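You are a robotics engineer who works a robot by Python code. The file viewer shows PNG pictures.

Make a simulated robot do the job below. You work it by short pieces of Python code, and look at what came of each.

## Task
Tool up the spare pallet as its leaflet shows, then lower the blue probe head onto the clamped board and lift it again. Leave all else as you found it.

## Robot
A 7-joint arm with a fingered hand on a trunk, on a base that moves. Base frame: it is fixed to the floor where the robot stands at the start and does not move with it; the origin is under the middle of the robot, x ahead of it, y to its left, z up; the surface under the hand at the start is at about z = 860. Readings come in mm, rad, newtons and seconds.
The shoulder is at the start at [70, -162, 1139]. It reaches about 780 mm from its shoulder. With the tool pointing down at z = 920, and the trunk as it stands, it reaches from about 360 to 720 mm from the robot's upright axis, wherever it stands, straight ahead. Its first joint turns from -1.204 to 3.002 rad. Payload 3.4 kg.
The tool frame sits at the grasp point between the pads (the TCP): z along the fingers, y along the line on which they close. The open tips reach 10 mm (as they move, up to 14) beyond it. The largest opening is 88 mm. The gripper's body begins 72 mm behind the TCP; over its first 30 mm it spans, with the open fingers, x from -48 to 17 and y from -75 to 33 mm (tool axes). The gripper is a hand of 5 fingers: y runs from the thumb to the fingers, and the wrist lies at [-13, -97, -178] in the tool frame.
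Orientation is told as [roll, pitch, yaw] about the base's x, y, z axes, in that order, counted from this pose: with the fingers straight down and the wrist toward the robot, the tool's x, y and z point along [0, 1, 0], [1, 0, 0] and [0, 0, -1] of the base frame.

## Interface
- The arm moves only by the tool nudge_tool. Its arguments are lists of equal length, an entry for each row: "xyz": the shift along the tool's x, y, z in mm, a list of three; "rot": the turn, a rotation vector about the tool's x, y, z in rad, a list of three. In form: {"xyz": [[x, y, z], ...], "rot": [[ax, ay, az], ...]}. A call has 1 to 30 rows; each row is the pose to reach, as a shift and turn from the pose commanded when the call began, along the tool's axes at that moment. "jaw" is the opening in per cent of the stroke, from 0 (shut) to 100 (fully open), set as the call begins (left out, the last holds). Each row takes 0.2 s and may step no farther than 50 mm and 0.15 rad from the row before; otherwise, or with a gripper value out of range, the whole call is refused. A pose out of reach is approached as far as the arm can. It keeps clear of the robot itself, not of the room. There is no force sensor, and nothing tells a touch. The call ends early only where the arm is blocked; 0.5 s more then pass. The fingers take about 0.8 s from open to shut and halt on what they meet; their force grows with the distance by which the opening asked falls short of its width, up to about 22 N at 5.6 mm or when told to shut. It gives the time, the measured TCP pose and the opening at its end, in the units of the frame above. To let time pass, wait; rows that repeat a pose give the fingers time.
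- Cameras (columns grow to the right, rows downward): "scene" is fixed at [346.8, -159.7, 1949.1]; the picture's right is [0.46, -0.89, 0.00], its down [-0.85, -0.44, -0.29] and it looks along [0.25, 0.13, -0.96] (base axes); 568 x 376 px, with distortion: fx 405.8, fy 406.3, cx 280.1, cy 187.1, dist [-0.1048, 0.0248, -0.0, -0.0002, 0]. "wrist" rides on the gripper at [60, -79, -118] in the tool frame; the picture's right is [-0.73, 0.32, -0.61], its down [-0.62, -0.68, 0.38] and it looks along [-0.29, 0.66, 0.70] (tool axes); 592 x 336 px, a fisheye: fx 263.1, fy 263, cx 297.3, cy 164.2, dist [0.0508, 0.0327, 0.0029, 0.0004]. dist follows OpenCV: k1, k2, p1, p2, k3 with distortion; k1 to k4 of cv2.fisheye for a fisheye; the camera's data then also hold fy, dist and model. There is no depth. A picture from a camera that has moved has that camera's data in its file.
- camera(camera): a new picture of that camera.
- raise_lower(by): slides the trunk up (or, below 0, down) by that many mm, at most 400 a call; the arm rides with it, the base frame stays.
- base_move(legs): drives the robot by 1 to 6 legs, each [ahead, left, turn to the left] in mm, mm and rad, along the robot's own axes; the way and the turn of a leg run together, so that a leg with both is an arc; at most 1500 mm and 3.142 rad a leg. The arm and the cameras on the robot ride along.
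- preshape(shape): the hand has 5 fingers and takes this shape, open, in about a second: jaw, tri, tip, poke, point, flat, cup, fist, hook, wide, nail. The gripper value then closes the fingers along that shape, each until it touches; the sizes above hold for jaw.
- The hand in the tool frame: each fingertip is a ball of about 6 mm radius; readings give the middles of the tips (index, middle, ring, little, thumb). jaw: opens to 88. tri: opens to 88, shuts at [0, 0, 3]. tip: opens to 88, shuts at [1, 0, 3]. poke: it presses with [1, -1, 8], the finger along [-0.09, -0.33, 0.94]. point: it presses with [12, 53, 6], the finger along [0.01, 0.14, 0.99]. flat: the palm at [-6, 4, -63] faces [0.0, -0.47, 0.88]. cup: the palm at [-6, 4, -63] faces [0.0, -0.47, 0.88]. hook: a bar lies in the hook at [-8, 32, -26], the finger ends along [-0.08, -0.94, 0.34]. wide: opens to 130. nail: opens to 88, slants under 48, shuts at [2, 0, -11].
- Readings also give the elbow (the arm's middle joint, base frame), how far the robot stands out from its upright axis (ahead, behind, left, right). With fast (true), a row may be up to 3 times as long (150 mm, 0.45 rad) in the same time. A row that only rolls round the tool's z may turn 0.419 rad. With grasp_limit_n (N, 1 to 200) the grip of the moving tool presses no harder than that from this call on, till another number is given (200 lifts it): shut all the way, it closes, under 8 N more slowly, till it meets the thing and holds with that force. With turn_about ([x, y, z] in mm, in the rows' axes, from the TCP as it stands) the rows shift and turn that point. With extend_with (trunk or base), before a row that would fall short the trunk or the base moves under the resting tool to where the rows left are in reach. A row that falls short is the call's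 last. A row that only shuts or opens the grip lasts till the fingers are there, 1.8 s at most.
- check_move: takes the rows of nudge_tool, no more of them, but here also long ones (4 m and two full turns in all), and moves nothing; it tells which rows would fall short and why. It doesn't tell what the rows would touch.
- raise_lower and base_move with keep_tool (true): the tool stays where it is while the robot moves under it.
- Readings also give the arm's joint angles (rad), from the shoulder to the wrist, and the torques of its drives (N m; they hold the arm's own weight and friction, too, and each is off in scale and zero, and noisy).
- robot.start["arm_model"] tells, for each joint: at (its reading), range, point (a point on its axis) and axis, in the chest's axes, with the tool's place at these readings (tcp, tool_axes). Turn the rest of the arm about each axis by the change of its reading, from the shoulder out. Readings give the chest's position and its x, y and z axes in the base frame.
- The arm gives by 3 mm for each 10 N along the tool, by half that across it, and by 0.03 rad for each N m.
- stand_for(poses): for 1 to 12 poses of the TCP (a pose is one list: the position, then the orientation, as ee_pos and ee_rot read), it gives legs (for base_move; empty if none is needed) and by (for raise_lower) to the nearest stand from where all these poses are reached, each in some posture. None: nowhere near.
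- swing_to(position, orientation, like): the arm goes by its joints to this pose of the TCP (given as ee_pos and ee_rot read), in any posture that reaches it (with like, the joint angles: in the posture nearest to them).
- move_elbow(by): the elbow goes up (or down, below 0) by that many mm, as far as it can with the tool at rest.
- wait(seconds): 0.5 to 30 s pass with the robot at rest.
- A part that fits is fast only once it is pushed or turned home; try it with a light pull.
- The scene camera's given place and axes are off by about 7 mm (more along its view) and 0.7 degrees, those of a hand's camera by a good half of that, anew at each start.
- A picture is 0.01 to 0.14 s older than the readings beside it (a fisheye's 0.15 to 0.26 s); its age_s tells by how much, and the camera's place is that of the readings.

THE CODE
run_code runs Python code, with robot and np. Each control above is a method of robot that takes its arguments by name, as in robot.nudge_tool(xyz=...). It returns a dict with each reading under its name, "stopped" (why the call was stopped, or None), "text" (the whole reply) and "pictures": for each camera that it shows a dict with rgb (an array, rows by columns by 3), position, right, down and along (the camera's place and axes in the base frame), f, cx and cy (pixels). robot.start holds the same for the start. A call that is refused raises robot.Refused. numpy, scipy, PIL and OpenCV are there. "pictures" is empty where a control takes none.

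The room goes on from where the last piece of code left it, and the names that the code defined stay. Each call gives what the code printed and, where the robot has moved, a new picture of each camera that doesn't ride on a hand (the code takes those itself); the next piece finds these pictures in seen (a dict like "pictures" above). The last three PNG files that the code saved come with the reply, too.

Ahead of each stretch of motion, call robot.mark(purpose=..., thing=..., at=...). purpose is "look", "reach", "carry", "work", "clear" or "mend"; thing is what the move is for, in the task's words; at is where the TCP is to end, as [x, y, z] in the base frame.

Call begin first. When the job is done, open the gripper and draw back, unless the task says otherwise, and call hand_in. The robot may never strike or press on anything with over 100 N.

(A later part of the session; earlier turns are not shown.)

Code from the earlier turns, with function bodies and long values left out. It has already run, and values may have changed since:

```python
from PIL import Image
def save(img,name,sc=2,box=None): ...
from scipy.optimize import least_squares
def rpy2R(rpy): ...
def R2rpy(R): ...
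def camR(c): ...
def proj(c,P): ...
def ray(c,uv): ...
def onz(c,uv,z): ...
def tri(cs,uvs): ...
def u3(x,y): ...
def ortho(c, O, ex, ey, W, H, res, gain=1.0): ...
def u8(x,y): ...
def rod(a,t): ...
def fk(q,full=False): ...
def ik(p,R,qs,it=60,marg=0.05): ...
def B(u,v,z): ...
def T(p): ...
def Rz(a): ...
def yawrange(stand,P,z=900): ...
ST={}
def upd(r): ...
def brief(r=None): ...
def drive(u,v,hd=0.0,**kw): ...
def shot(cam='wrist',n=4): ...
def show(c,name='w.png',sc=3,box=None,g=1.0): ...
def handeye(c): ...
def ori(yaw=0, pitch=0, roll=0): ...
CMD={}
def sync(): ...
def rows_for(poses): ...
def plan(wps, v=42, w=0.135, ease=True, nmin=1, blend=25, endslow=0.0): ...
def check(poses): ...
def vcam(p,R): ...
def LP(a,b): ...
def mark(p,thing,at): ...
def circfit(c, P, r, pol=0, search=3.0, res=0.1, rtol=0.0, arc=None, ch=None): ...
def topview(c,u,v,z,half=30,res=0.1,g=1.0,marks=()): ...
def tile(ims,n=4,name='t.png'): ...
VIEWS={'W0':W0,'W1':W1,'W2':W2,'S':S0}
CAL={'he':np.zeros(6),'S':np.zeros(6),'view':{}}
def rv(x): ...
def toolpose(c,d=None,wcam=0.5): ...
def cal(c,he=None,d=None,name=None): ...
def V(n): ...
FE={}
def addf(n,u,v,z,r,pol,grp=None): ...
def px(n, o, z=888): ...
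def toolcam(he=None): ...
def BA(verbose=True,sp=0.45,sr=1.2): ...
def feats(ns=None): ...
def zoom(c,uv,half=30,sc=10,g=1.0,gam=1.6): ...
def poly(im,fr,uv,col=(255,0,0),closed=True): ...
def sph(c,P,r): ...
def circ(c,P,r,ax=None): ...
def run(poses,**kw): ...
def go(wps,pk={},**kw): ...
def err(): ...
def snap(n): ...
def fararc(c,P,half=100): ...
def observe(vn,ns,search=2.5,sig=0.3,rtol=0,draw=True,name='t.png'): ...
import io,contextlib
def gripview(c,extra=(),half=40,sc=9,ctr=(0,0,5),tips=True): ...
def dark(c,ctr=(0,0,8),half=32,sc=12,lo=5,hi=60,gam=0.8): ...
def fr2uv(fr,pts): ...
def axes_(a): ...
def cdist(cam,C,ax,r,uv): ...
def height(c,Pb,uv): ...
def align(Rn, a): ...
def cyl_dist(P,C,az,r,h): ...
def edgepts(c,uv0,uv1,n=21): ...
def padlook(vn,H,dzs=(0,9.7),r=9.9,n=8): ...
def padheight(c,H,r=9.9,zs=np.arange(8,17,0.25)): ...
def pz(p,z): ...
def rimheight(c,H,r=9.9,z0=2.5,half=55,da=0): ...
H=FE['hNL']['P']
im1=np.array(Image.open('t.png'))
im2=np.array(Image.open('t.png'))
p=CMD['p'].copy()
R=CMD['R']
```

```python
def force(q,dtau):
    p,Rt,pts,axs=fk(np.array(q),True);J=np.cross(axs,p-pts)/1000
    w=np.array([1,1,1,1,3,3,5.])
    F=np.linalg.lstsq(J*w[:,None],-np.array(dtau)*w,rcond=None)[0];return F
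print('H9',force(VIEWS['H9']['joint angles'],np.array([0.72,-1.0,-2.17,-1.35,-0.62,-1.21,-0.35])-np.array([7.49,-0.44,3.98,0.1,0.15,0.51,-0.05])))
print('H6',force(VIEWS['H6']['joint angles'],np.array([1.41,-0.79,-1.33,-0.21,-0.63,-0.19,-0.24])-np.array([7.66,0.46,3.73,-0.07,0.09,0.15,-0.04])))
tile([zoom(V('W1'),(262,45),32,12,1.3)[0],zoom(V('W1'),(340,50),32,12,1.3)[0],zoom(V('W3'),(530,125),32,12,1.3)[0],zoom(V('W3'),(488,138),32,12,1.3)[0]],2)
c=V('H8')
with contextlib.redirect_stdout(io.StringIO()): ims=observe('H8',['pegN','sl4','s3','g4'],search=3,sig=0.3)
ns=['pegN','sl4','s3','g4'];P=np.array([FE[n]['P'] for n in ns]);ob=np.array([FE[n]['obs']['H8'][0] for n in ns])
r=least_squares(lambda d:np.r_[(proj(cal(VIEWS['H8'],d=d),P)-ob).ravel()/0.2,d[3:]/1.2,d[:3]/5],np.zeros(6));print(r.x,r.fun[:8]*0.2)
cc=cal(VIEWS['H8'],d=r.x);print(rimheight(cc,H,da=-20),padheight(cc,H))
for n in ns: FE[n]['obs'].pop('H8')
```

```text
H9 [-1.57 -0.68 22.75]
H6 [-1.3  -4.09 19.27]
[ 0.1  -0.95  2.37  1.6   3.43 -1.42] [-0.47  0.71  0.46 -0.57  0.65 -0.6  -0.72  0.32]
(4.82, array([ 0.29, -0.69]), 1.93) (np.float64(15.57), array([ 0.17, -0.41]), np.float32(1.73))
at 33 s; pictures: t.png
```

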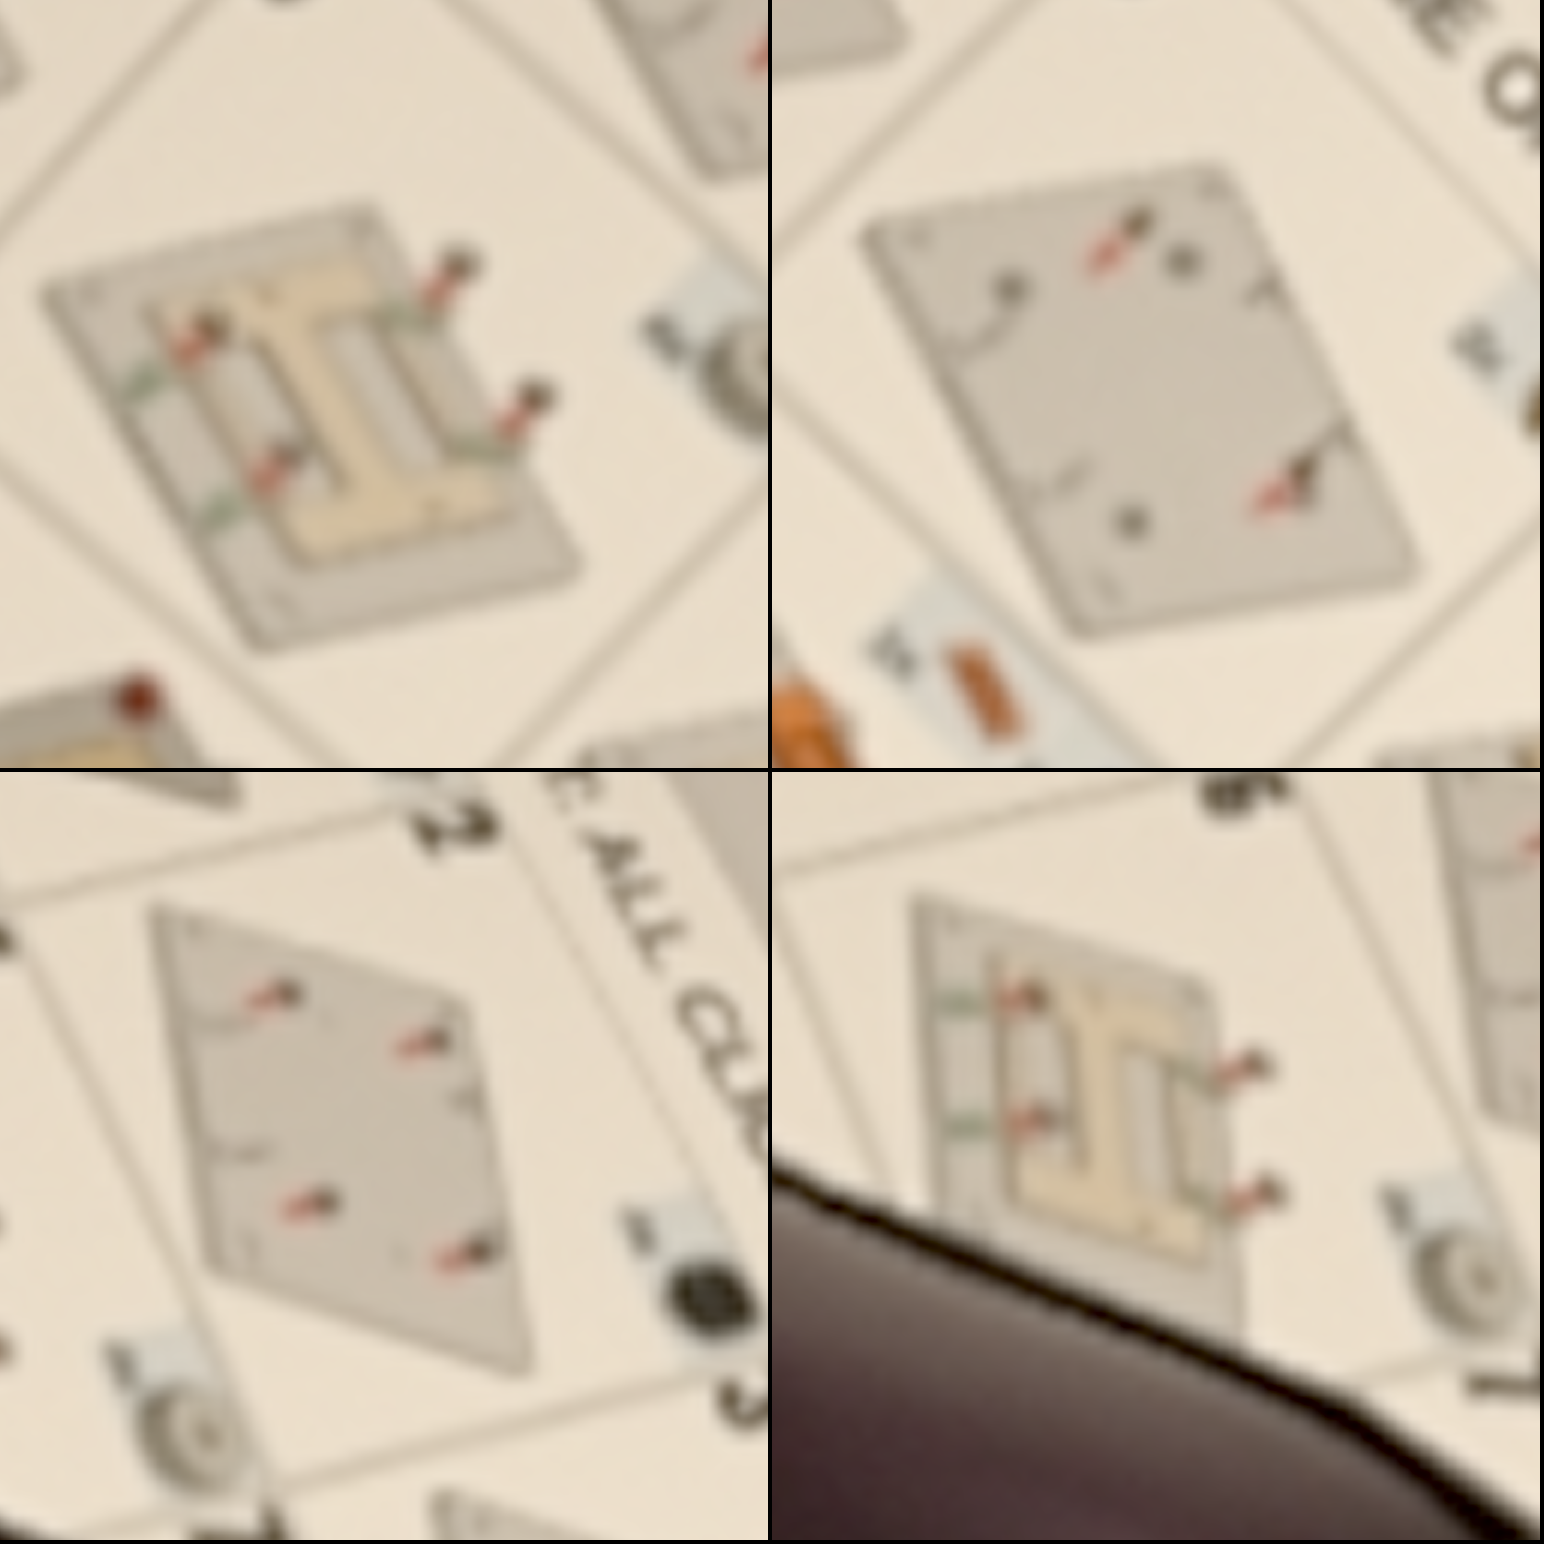

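```python
mark('mend','black pad 1',H+[0,0,15])
p=CMD['p'].copy();R=CMD['R']
run([(p+[0,0,-1.5],R),(p+[0,0,-2.5],R)])
run([(CMD['p'],R)],jaw=36)
c=padlook('H14',H)
def register(vn,ns,search=2,sig=0.25,quiet=True):
    with contextlib.redirect_stdout(io.StringIO()):
        c=V(vn);P=[];ob=[]
        for n in ns:
            f=FE[n];uv=proj(c,f['P'])[0]
            if not(8<uv[0]<584 and 8<uv[1]<328): continue
            Q,r,s=circfit(c,f['P'],f['r'],f['pol'],search,arc=fararc(c,f['P']) if f.get('far') else None,ch=f.get('ch'));P.append(f['P']);ob.append(proj(c,Q)[0])
    P=np.array(P);ob=np.array(ob)
    r=least_squares(lambda d:np.r_[(proj(cal(VIEWS[vn],d=d),P)-ob).ravel()/sig,d[:3]/0.5,d[3:]/1.2],np.zeros(6),loss='soft_l1',f_scale=2)
    CAL['view'][vn]=r.x;print('reg',vn,r.x,'res',r.fun[:-6]*sig);return V(vn)
c=register('H14',['pegN','sl4','s3','g4']);print(rimheight(c,H,da=-20),padheight(c,H))
```

```text
t 35.1 T [526.   -93.21 890.4 ] rpyT [-0.17  0.06 59.83] w 33.5 stop None q [ 1.58  1.21 -2.18  2.    1.55 -0.41 -0.37] chest [ 122.09  107.15 1224.7 ]
[[8.4, 21.6, 2.7], [-6.5, 22.5, 2.8], [0.3, -23.2, 1.4]] tp-cmd [-0.29 -0.7   0.25] [8.08, -0.16, 4.02, 0.47, 0.02, 0.45, 0.01]
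reg H14 [-0.33 -0.13  0.19  0.22 -0.07 -0.27] res [-0.07 -0.05 -0.2  -0.07  0.1   0.02  0.18  0.1 ]
(1.85, array([-0.15,  0.38]), 1.86) (np.float64(11.74), array([-0.24,  0.61]), np.float32(1.56))
at 35 s; pictures: scene, t.png
```

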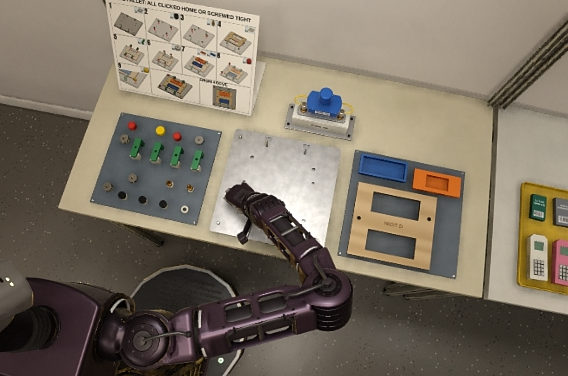

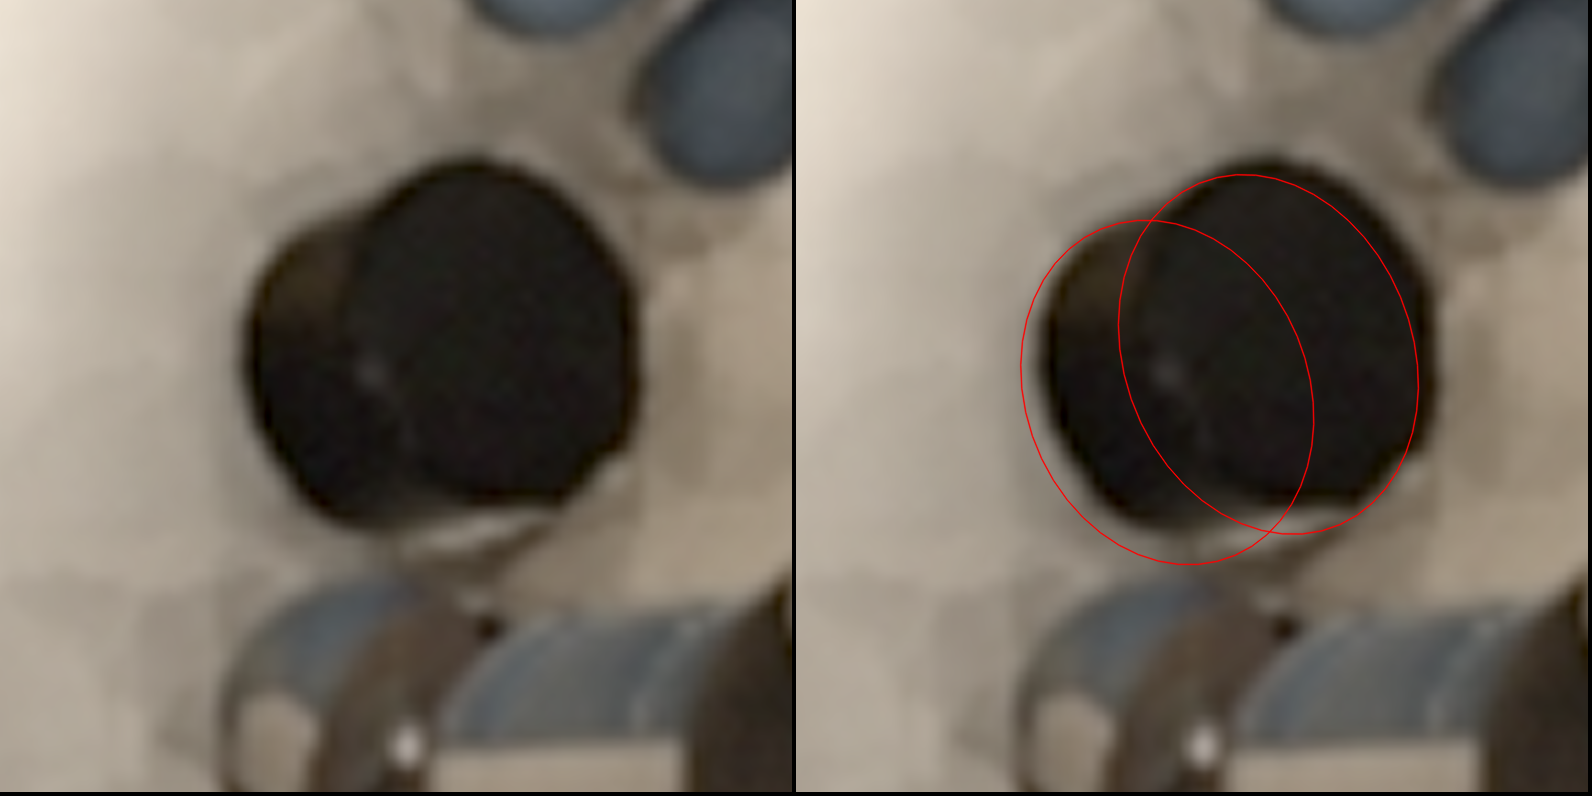

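```python
mark('work','black pad 1',H+[0,0,20])
R=CMD['R'];p=H-R@np.array([0,1.0,0])
run([(pz(p,896),R),(pz(p,901),R)])
run([(pz(p,901),R),(pz(p,901),R),(pz(p,898),R),(pz(p,893),R),(pz(p,888),R),(pz(p,883),R),(pz(p,879),R)],jaw=0,grasp_limit_n=10)
c=padlook('H15',H);c=register('H15',['pegN','sl4','s3','g4']);print(rimheight(c,H,da=-20),T(c['tp']))
print(force(ST['joint angles'],np.array(ST['joint torques'])-np.array([7.9,-0.44,3.98,0.3,0.1,0.48,-0.02])))
```

```text
t 39.2 T [526.14 -93.46 898.4 ] rpyT [-0.8  -0.52 59.77] w 0.0 stop None q [ 1.58  1.21 -2.15  2.    1.56 -0.41 -0.38] chest [ 117.15  107.65 1225.8 ]
[[6.9, 0.4, 1.2], [-8.0, 0.4, 1.7], [0.0, -4.5, 0.9]] tp-cmd [-0.13  1.03 18.96] [-4.29, -2.87, -6.51, -1.95, -0.83, -1.66, -0.35]
reg H15 [-0.13 -0.2  -0.24 -0.24 -0.23 -0.41] res [-0.07 -0.11 -0.12  0.09  0.07  0.04  0.12  0.08]
(2.28, array([-0.12,  0.31]), 1.96) [525.33 -93.41 897.72]
[-5.33 -6.77 41.88]
at 39 s; pictures: scene, t.png
```

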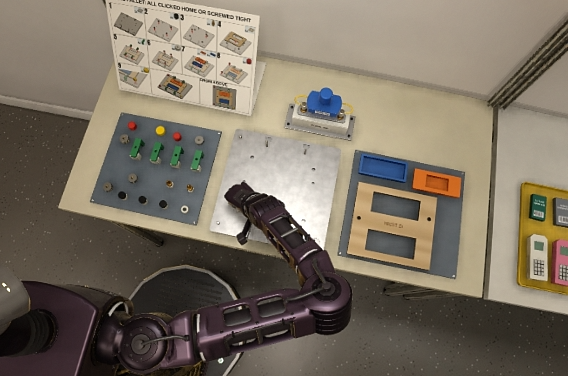

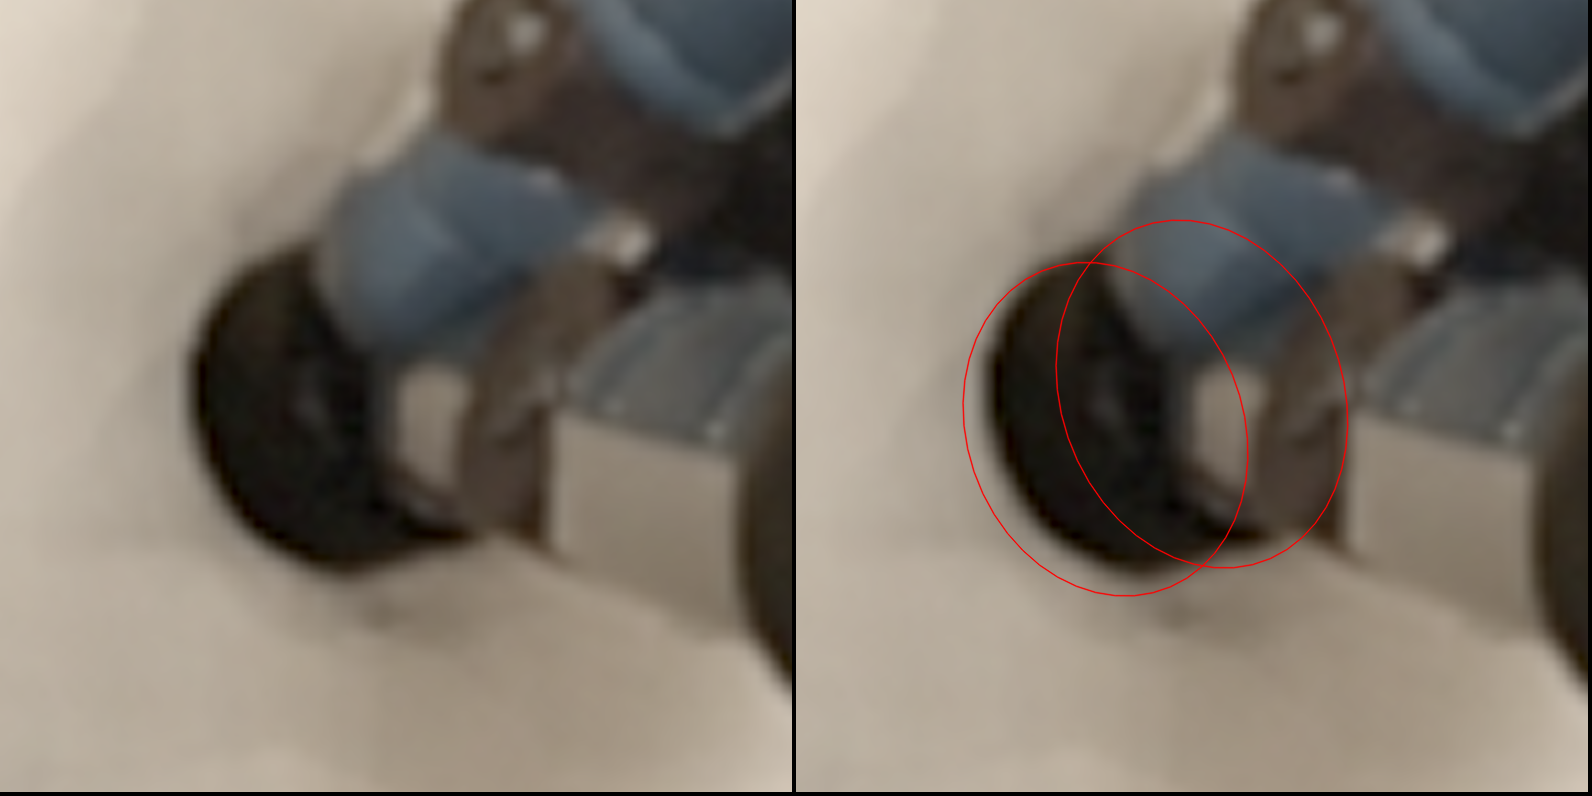

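```python
p=CMD['p'].copy();R=CMD['R']
run([(pz(p,886),R),(pz(p,894),R),(pz(p,900),R)])
p=H.copy()
run([(pz(p,901),R),(pz(p,901),R),(pz(p,897),R),(pz(p,891),R),(pz(p,887.3),R)],jaw=36)
run([(CMD['p'],R)],jaw=0,grasp_limit_n=4)
c=padlook('H16',H);c=register('H16',['pegN','sl4','s3','g4']);print(rimheight(c,H,da=-20),T(c['tp']));im1=np.array(Image.open('t.png'))
run([(pz(p,889),R),(pz(p,891),R),(pz(p,892.5),R)])
c=padlook('H17',H);c=register('H17',['pegN','sl4','s3','g4']);print(rimheight(c,H,da=-20,z0=4),T(c['tp']));im2=np.array(Image.open('t.png'))
tile([im1[:,796:],im2[:,796:]],2)
```

```text
t 42.9 T [526.25 -94.21 888.2 ] rpyT [-0.23  0.06 59.89] w 16.1 stop None q [ 1.55  1.21 -2.15  2.    1.54 -0.41 -0.38] chest [ 123.09  107.4  1223.8 ]
[[7.3, 13.7, 3.0], [-6.5, 12.4, 3.3], [0.4, -14.2, 1.9]] tp-cmd [ 0.4  -0.7   1.42] [7.58, -0.36, 4.04, 0.56, 0.02, 0.48, 0.01]
reg H16 [-0.39  0.01 -0.49 -0.1  -0.4   1.11] res [-0.06  0.07 -0.07 -0.07  0.16  0.14 -0.14 -0.25]
(1.89, array([ 0.1 , -0.25]), 1.67) [526.17 -94.01 888.23]
t 44.0 T [526.72 -93.61 892.2 ] rpyT [-0.23  0.06 59.89] w 14.2 stop None q [ 1.56  1.22 -2.15  2.01  1.54 -0.42 -0.37] chest [ 123.09  107.4  1223.8 ]
[[7.3, 13.7, 3.0], [-6.4, 12.1, 4.2], [0.4, -14.2, 1.9]] tp-cmd [-0.08 -0.66  0.24] [8.5, 0.47, 4.32, 0.36, 0.1, 0.39, -0.05]
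reg H17 [-0.19  0.13 -0.11 -0.03 -0.68  0.28] res [-0.06 -0.13 -0.02  0.01  0.03  0.3   0.07 -0.19]
(5.96, array([-0.2,  0.5]), 1.57) [525.92 -93.92 892.63]
at 44 s; pictures: scene, t.png
```

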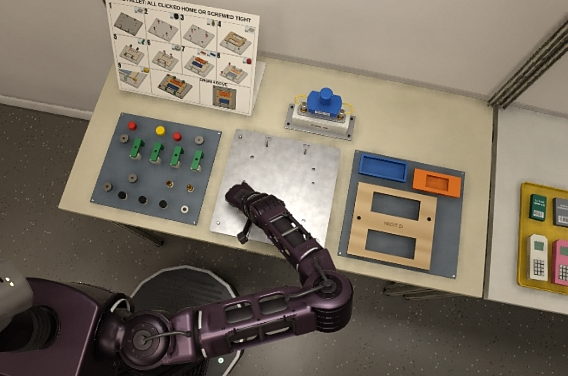

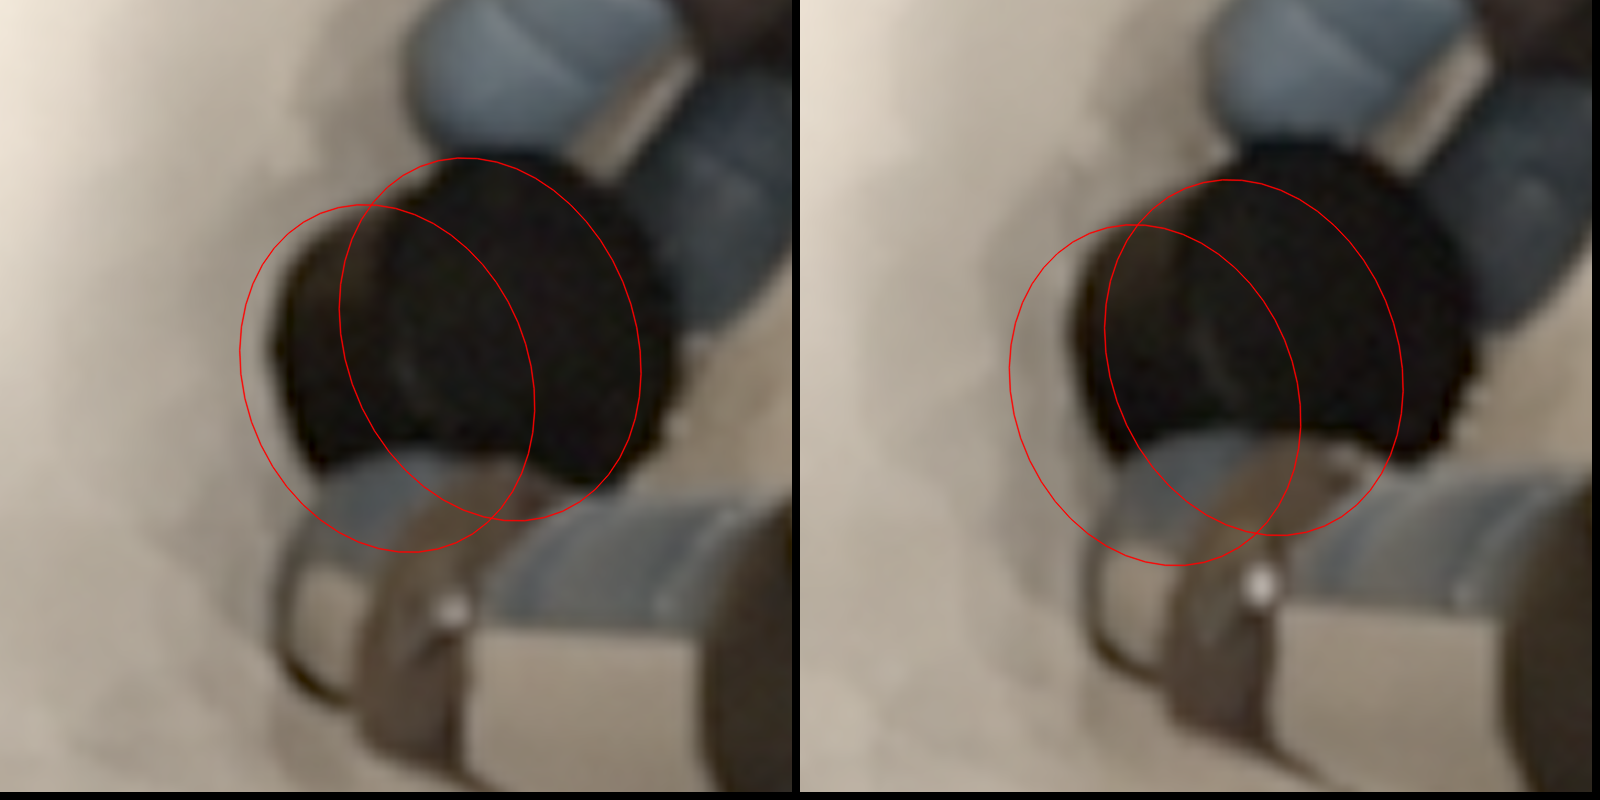

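```python
def tipcentre(ft=None):
    t=np.array(ft or ST['fingertips'])[[0,1,4]][:,:2]
    A=2*(t[1:]-t[0]);b=(t[1:]**2).sum(1)-(t[0]**2).sum();c_=np.linalg.solve(A,b);return c_,np.linalg.norm(t[0]-c_)
print(tipcentre())
def rollrows(angs,dz=None):
    dz=np.zeros(len(angs)) if dz is None else dz
    return [(CMD['p']+[0,0,z],CMD['R']@Rz(a)) for a,z in zip(angs,dz)]
for a in (2.0,2.6,3.0,3.4,-1.0,-1.4,-1.8):
    print(a,check(rollrows(np.linspace(0,a,12)[1:])).split('\n')[0][:260])
```

```text
(array([1.93, 0.22]), np.float64(14.505708108908886))
2.0 every row is in reach
2.6 would fall short: row 11 (row 11: joint 6, 7 at its end (1 is at the shoulder); short by 2.0 mm and 0.192 rad; another posture of the arm reaches the last pose; with extend_with the robot looks for a place from which the rows are in reach)
3.0 would fall short: row 9, 10, 11 (row 9: joint 6, 7 at its end (1 is at the shoulder); short by 1.0 mm and 0.07 rad; another posture of the arm reaches the last pose; with extend_with the robot looks for a place from which the rows are in reach)
3.4 would fall short: row 8, 9, 10, 11 (row 8: joint 6, 7 at its end (1 is at the shoulder); short by 2.0 mm and 0.052 rad; another posture of the arm reaches the last pose; with extend_with the robot looks for a place from which the rows are in reach)
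-1.0 every row is in reach
-1.4 every row is in reach
-1.8 every row is in reach
at 44 s; pictures: scene
```

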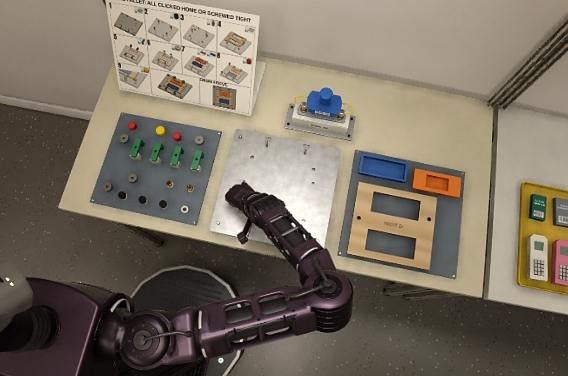

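```python
p=CMD['p'].copy();R=CMD['R']
run([(pz(p,889.5),R),(pz(p,887),R),(pz(p,886.3),R)],grasp_limit_n=6)
def ease(n,a=0.6):
    v=np.ones(n);v[0]=a;v[-1]=a*0.8;return np.cumsum(v)/v.sum()
def twist(ang,ctr=(0,0),dz=0.0,step=0.28,**kw):
    n=int(np.ceil(abs(ang)/step+0.9));s=ease(n)
    cpt=np.array([ctr[0],ctr[1],0.]);p0,Rc=CMD['p'].copy(),CMD['R'].copy()
    xyz=[[0,0,float(-dz*x)] for x in s];rot=[[0,0,float(ang*x)] for x in s]
    r=upd(robot.nudge_tool(xyz=xyz,rot=rot,turn_about=cpt.tolist(),**kw))
    Rn=Rc@Rz(ang);CMD['R']=Rn;CMD['p']=p0+Rc@cpt+Rc@np.array([0,0,-dz])-Rn@cpt
    if r['stopped'] or 'out of reach' in r['text']: print('STOPPED/SHORT',r['text']);sync();raise RuntimeError('stopped')
    return r
try: twist(2.0,(1.0,0.3))
except robot.Refused as e: print('refused',e)
c=padlook('H18',H);show(c)
```

```text
t 47.7 T [523.4  -93.24 887.9 ] rpyT [  0.11  -0.29 -54.71] w 13.2 stop None q [ 1.75  0.56 -2.52  2.2   0.86 -1.42  2.83] chest [ 121.96  107.81 1227.  ]
[[6.8, 12.3, 2.7], [-6.5, 11.9, 2.7], [1.1, -12.8, 2.0]] tp-cmd [-0.74 -0.13  1.43] [9.61, -1.5, 2.44, 1.1, -0.12, 0.15, 0.01]
at 48 s; pictures: scene, t.png, w.png
```

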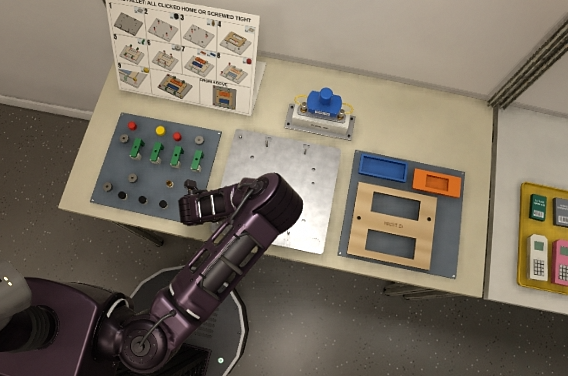

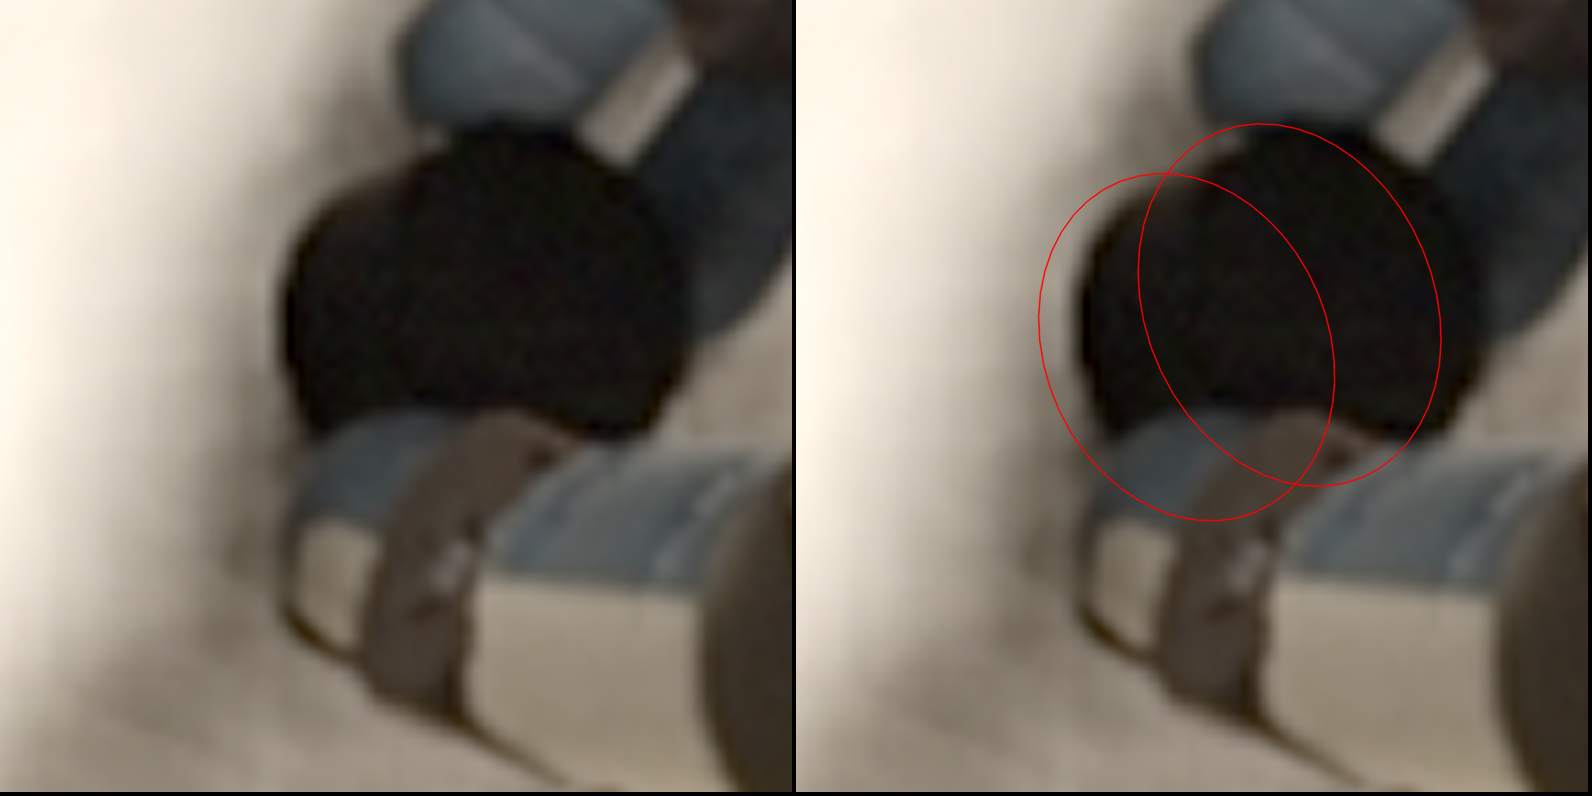

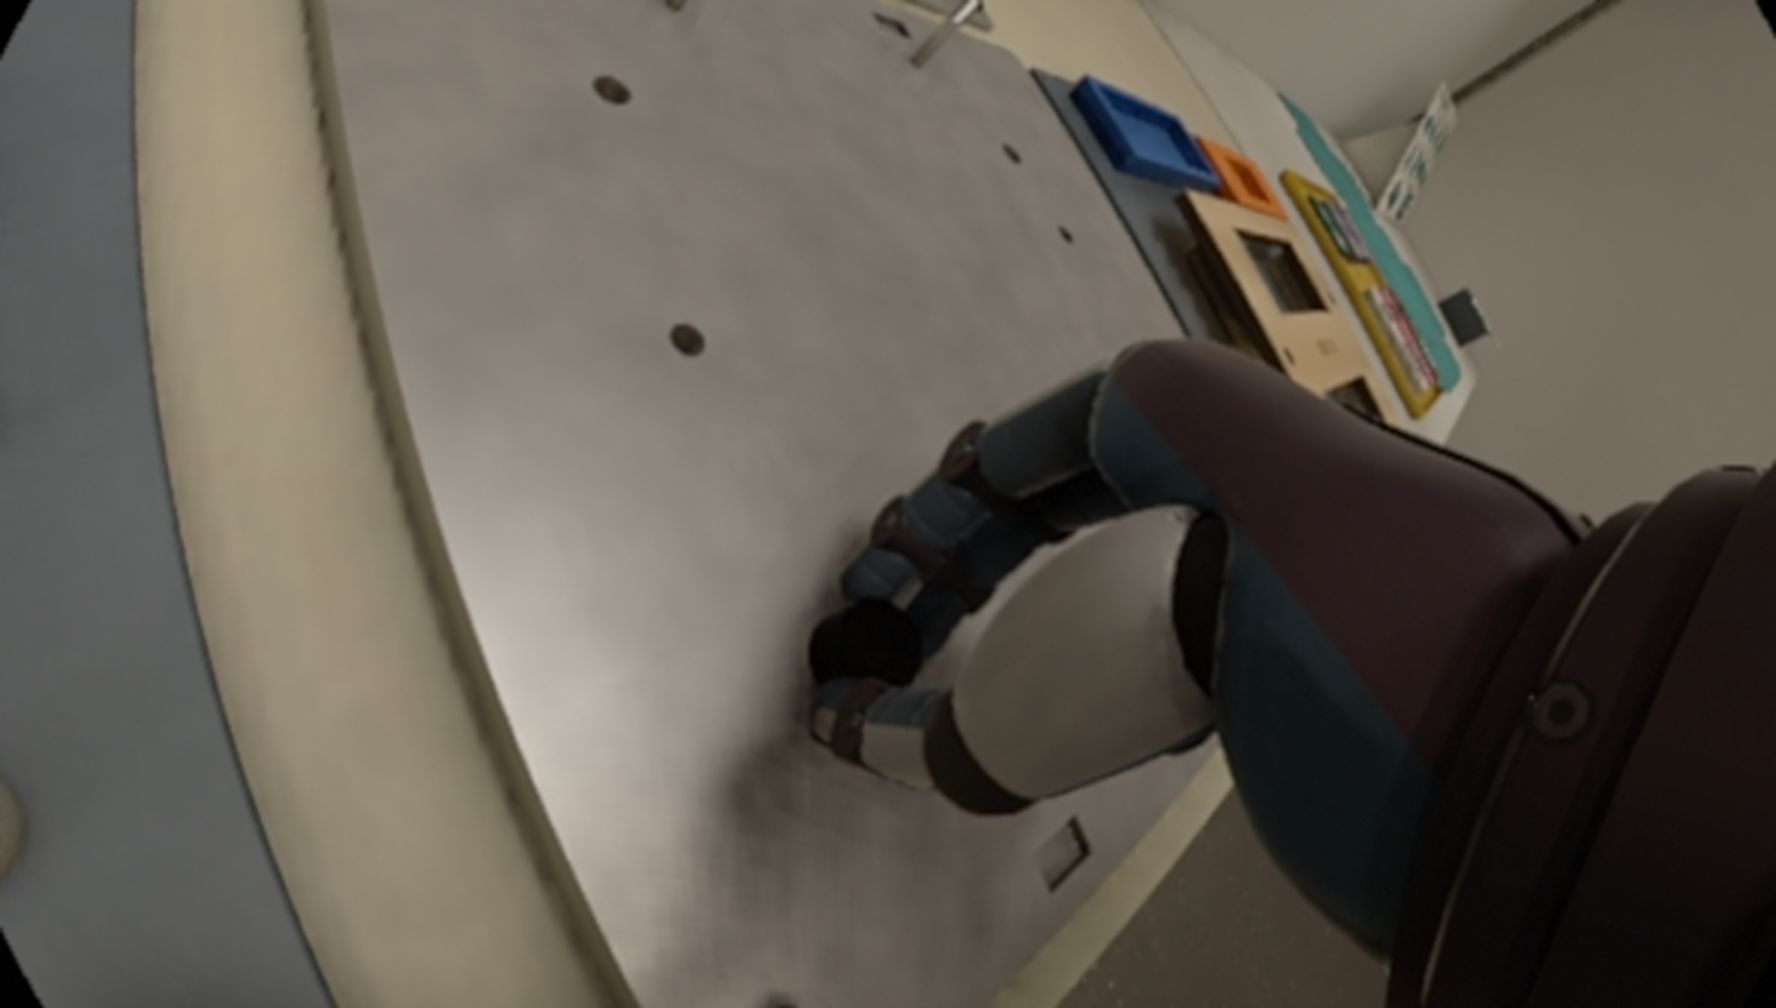

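```python
for n in ['hFL','hFR','hNR','hNL']: FE[n]['r']=4.5
ims=observe('H18',['pL','hFL','hFR','pR'],search=4,sig=0.25,rtol=1)
BA(1);feats(['hNL','hFL','pL','hFR','pR','hNR']);H=FE['hNL']['P'].copy()
c=V('H18');print(rimheight(c,H,da=-20),T(c['tp']))
im1=np.array(Image.open('t.png'))
p=CMD['p'].copy();R=CMD['R']
run([(pz(p,888.5),R),(pz(p,890.5),R),(pz(p,892),R)],grasp_limit_n=4)
c=padlook('H19',H);c=register('H19',['pL','hFL','hFR','pR']);print(rimheight(c,H,da=-20,z0=3.5),T(c['tp']));im2=np.array(Image.open('t.png'))
tile([im1[:,796:],im2[:,796:]],2);tile(ims,4,'t2.png')
```

```text
H18 pL d [-0.63 -2.91] r 3.91 s 1.98
H18 hFL d [ 0.24 -3.22] r 4.97 s 1.8
H18 hFR d [ 1.89 -7.74] r 4.58 s 1.42
H18 pR d [ 1.02 -7.78] r 3.19 s 1.54
he [ 2.06  2.7   1.09 -1.17 -6.67  0.5 ] sd [0.4  0.41 0.48 1.25 1.35 1.85] S [-2.08 -8.81 -0.13 -4.13 -4.36  6.74]
{'W0': 0.21, 'W1': 0.14, 'W2': 0.2, 'W3': 0.11, 'G2': 0.1, 'H1': 0.17, 'H4': 0.13, 'H6': 0.11, 'H9': 0.1, 'H10': 0.08, 'H11': 0.1, 'H12': 0.13, 'H13': 0.1, 'H18': 0.11, 'S': 0.18, 'tips': 0.46}
hNL [525.15 -93.65 877.04] r 4.5 sd [0.43 0.39 0.61]
hFL [675.03 -90.81 877.07] r 4.5 sd [0.64 0.47 0.62]
pL [600.48 -85.82 877.07] r 3.5 sd [0.44 0.4  0.62]
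hFR [ 677.93 -266.55  877.09] r 4.5 sd [0.83 0.72 0.62]
pR [ 638.03 -273.24  877.09] r 3.5 sd [0.75 0.72 0.62]
hNR [ 528.73 -268.93  877.07] r 4.5 sd [0.71 0.68 0.62]
(-0.78, array([ 0.46, -0.02]), 1.49) [524.02 -92.56 886.78]
t 48.7 T [523.82 -92.84 893.7 ] rpyT [ -0.06  -0.23 -54.53] w 13.2 stop None q [ 1.77  0.56 -2.52  2.21  0.87 -1.42  2.82] chest [ 122.18  107.85 1227.  ]
[[8.4, 12.8, 2.5], [-7.5, 10.7, 3.3], [1.0, -14.2, 2.9]] tp-cmd [-0.84  0.28  1.23] [11.44, -0.55, 2.48, 0.45, -0.3, -0.28, -0.01]
reg H19 [ 0.06  0.76 -0.38 -0.68 -0.02  0.54] res [-0.17 -0.04 -0.01  0.22  0.24 -0.11 -0.1  -0.12]
(3.25, array([ 0.25, -0.01]), 1.26) [523.86 -92.   892.85]
at 49 s; pictures: scene, t.png, t2.png
```

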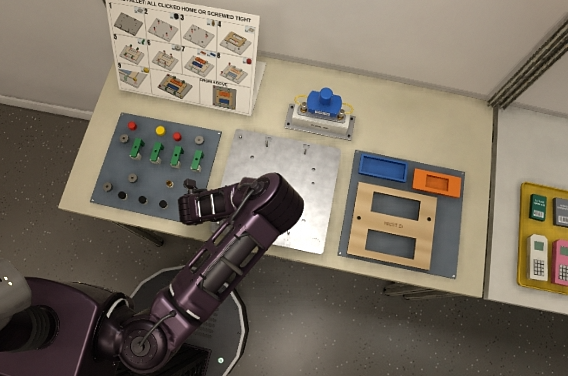

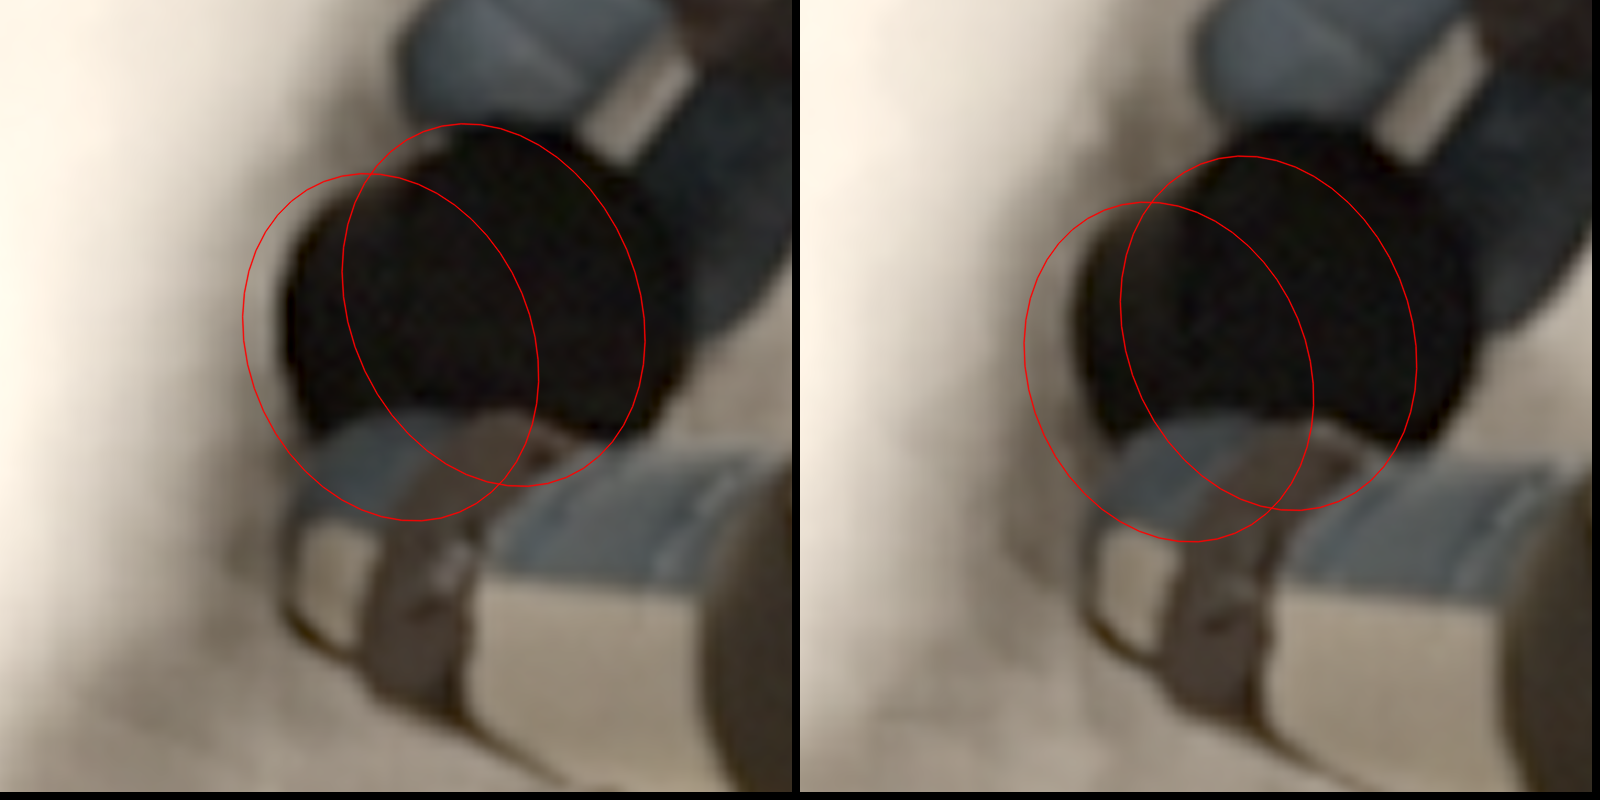

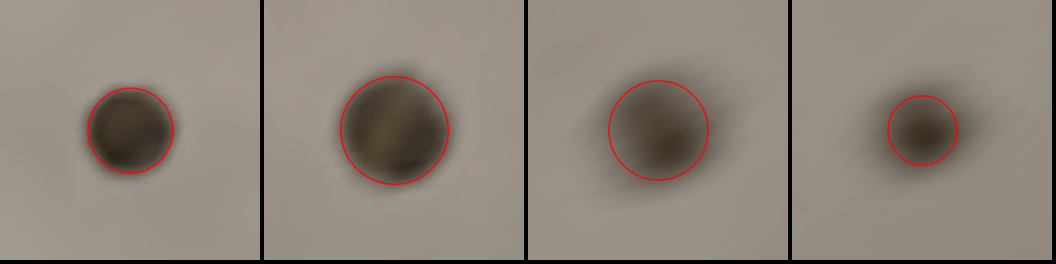

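```python
for n in ['hFL','hFR','hNR','hNL']: FE[n]['r']=4.95
for n in ['pL','pR']: FE[n]['r']=3.9
ims=[]
with contextlib.redirect_stdout(io.StringIO()):
    FE['hNL']['obs'].pop('H1')
    ims+=observe('W2',['hNL'],sig=0.25);ims+=observe('W0',['hNL','hFL','pL','hFR','pR','hNR'],sig=0.3);ims+=observe('H19',['pL','hFL','hFR','pR'],sig=0.25)
c=V('H1');a0=fararc(c,H,0)[0]+180
P,r_,s=circfit(c,H,4.95,1,2,arc=(a0-65,a0+65));print('H1 hole',T(P-H));FE['hNL']['obs']['H1']=(proj(c,P)[0],0.4)
BA(1);feats(['hNL','hFL','pL','hFR','pR','hNR','pegN','sl4','b4','s3']);H=FE['hNL']['P'].copy()
for k in ['H4','H5','H6','H8','H9','H10','H11','H14','H15','H16','H18']:
    with contextlib.redirect_stdout(io.StringIO()):
        c=register(k,['pegN','sl4','s3','g4']) if k!='H18' else V(k)
    a0=fararc(c,H,0)[0]+160;P,_,s=circfit(c,H+[0,0,0.5],9.9,1,4,arc=(a0-55,a0+55));print(k,T(P-H)[:2],round(s,2))
for k in ['H10','H14']:
    c=V(k);P,_,s=circfit(c,H+[0,0,10.6],9.9,1,3,arc=fararc(c,H,95));print('top',k,T(P-H)[:2])
tile(ims,6)
tile([topview(V(k),490,-40,877,110,0.3,1.2) for k in('H8','H10')],2,'t2.png')
```

```text
H1 hole [0.15 0.11 0.  ]
he [ 2.14  2.49  1.08 -1.72 -7.23  0.48] sd [0.38 0.39 0.47 1.21 1.28 1.83] S [-2.3  -9.03 -0.36 -3.97 -4.53  6.65]
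{'W0': 0.19, 'W1': 0.13, 'W2': 0.19, 'W3': 0.11, 'G2': 0.1, 'H1': 0.16, 'H4': 0.13, 'H6': 0.11, 'H9': 0.1, 'H10': 0.08, 'H11': 0.1, 'H12': 0.13, 'H13': 0.1, 'H18': 0.17, 'H19': 0.09, 'S': 0.18, 'tips': 0.47}
hNL [525.19 -93.53 877.49] r 4.95 sd [0.36 0.34 0.54]
hFL [674.84 -90.96 877.52] r 4.95 sd [0.57 0.42 0.55]
pL [600.25 -86.08 877.51] r 3.9 sd [0.38 0.35 0.55]
hFR [ 677.55 -266.33  877.53] r 4.95 sd [0.77 0.72 0.55]
pR [ 637.68 -273.33  877.53] r 3.9 sd [0.69 0.73 0.55]
hNR [ 528.52 -269.07  877.52] r 4.95 sd [0.73 0.72 0.55]
pegN [472.68 -46.5  884.91] r 3.8 sd [0.29 0.45 0.62]
sl4 [488.52  52.76 876.51] r 10.1 sd [0.34 0.41 0.51]
b4 [488.9   52.94 887.12] r 9.9 sd [0.35 0.32 0.52]
s3 [460.88  19.36 866.78] r 3.1 sd [0.32 0.33 0.47]
H4 [ 0.01 -0.7 ] 2.13
H5 [ 0.24 -0.4 ] 2.17
H6 [ 0.09 -0.55] 2.15
H8 [2.21 0.61] 1.92
H9 [ 0.28 -0.43] 1.87
H10 [ 0.52 -0.2 ] 1.98
H11 [ 0.59 -0.05] 1.81
H14 [0.02 0.17] 1.86
H15 [0.35 0.23] 1.96
H16 [ 0.27 -0.26] 1.67
H18 [0.38 0.87] 1.5
top H10 [ 0.25 -0.09]
top H14 [-0.15  0.37]
at 49 s; pictures: t.png, t2.png
```

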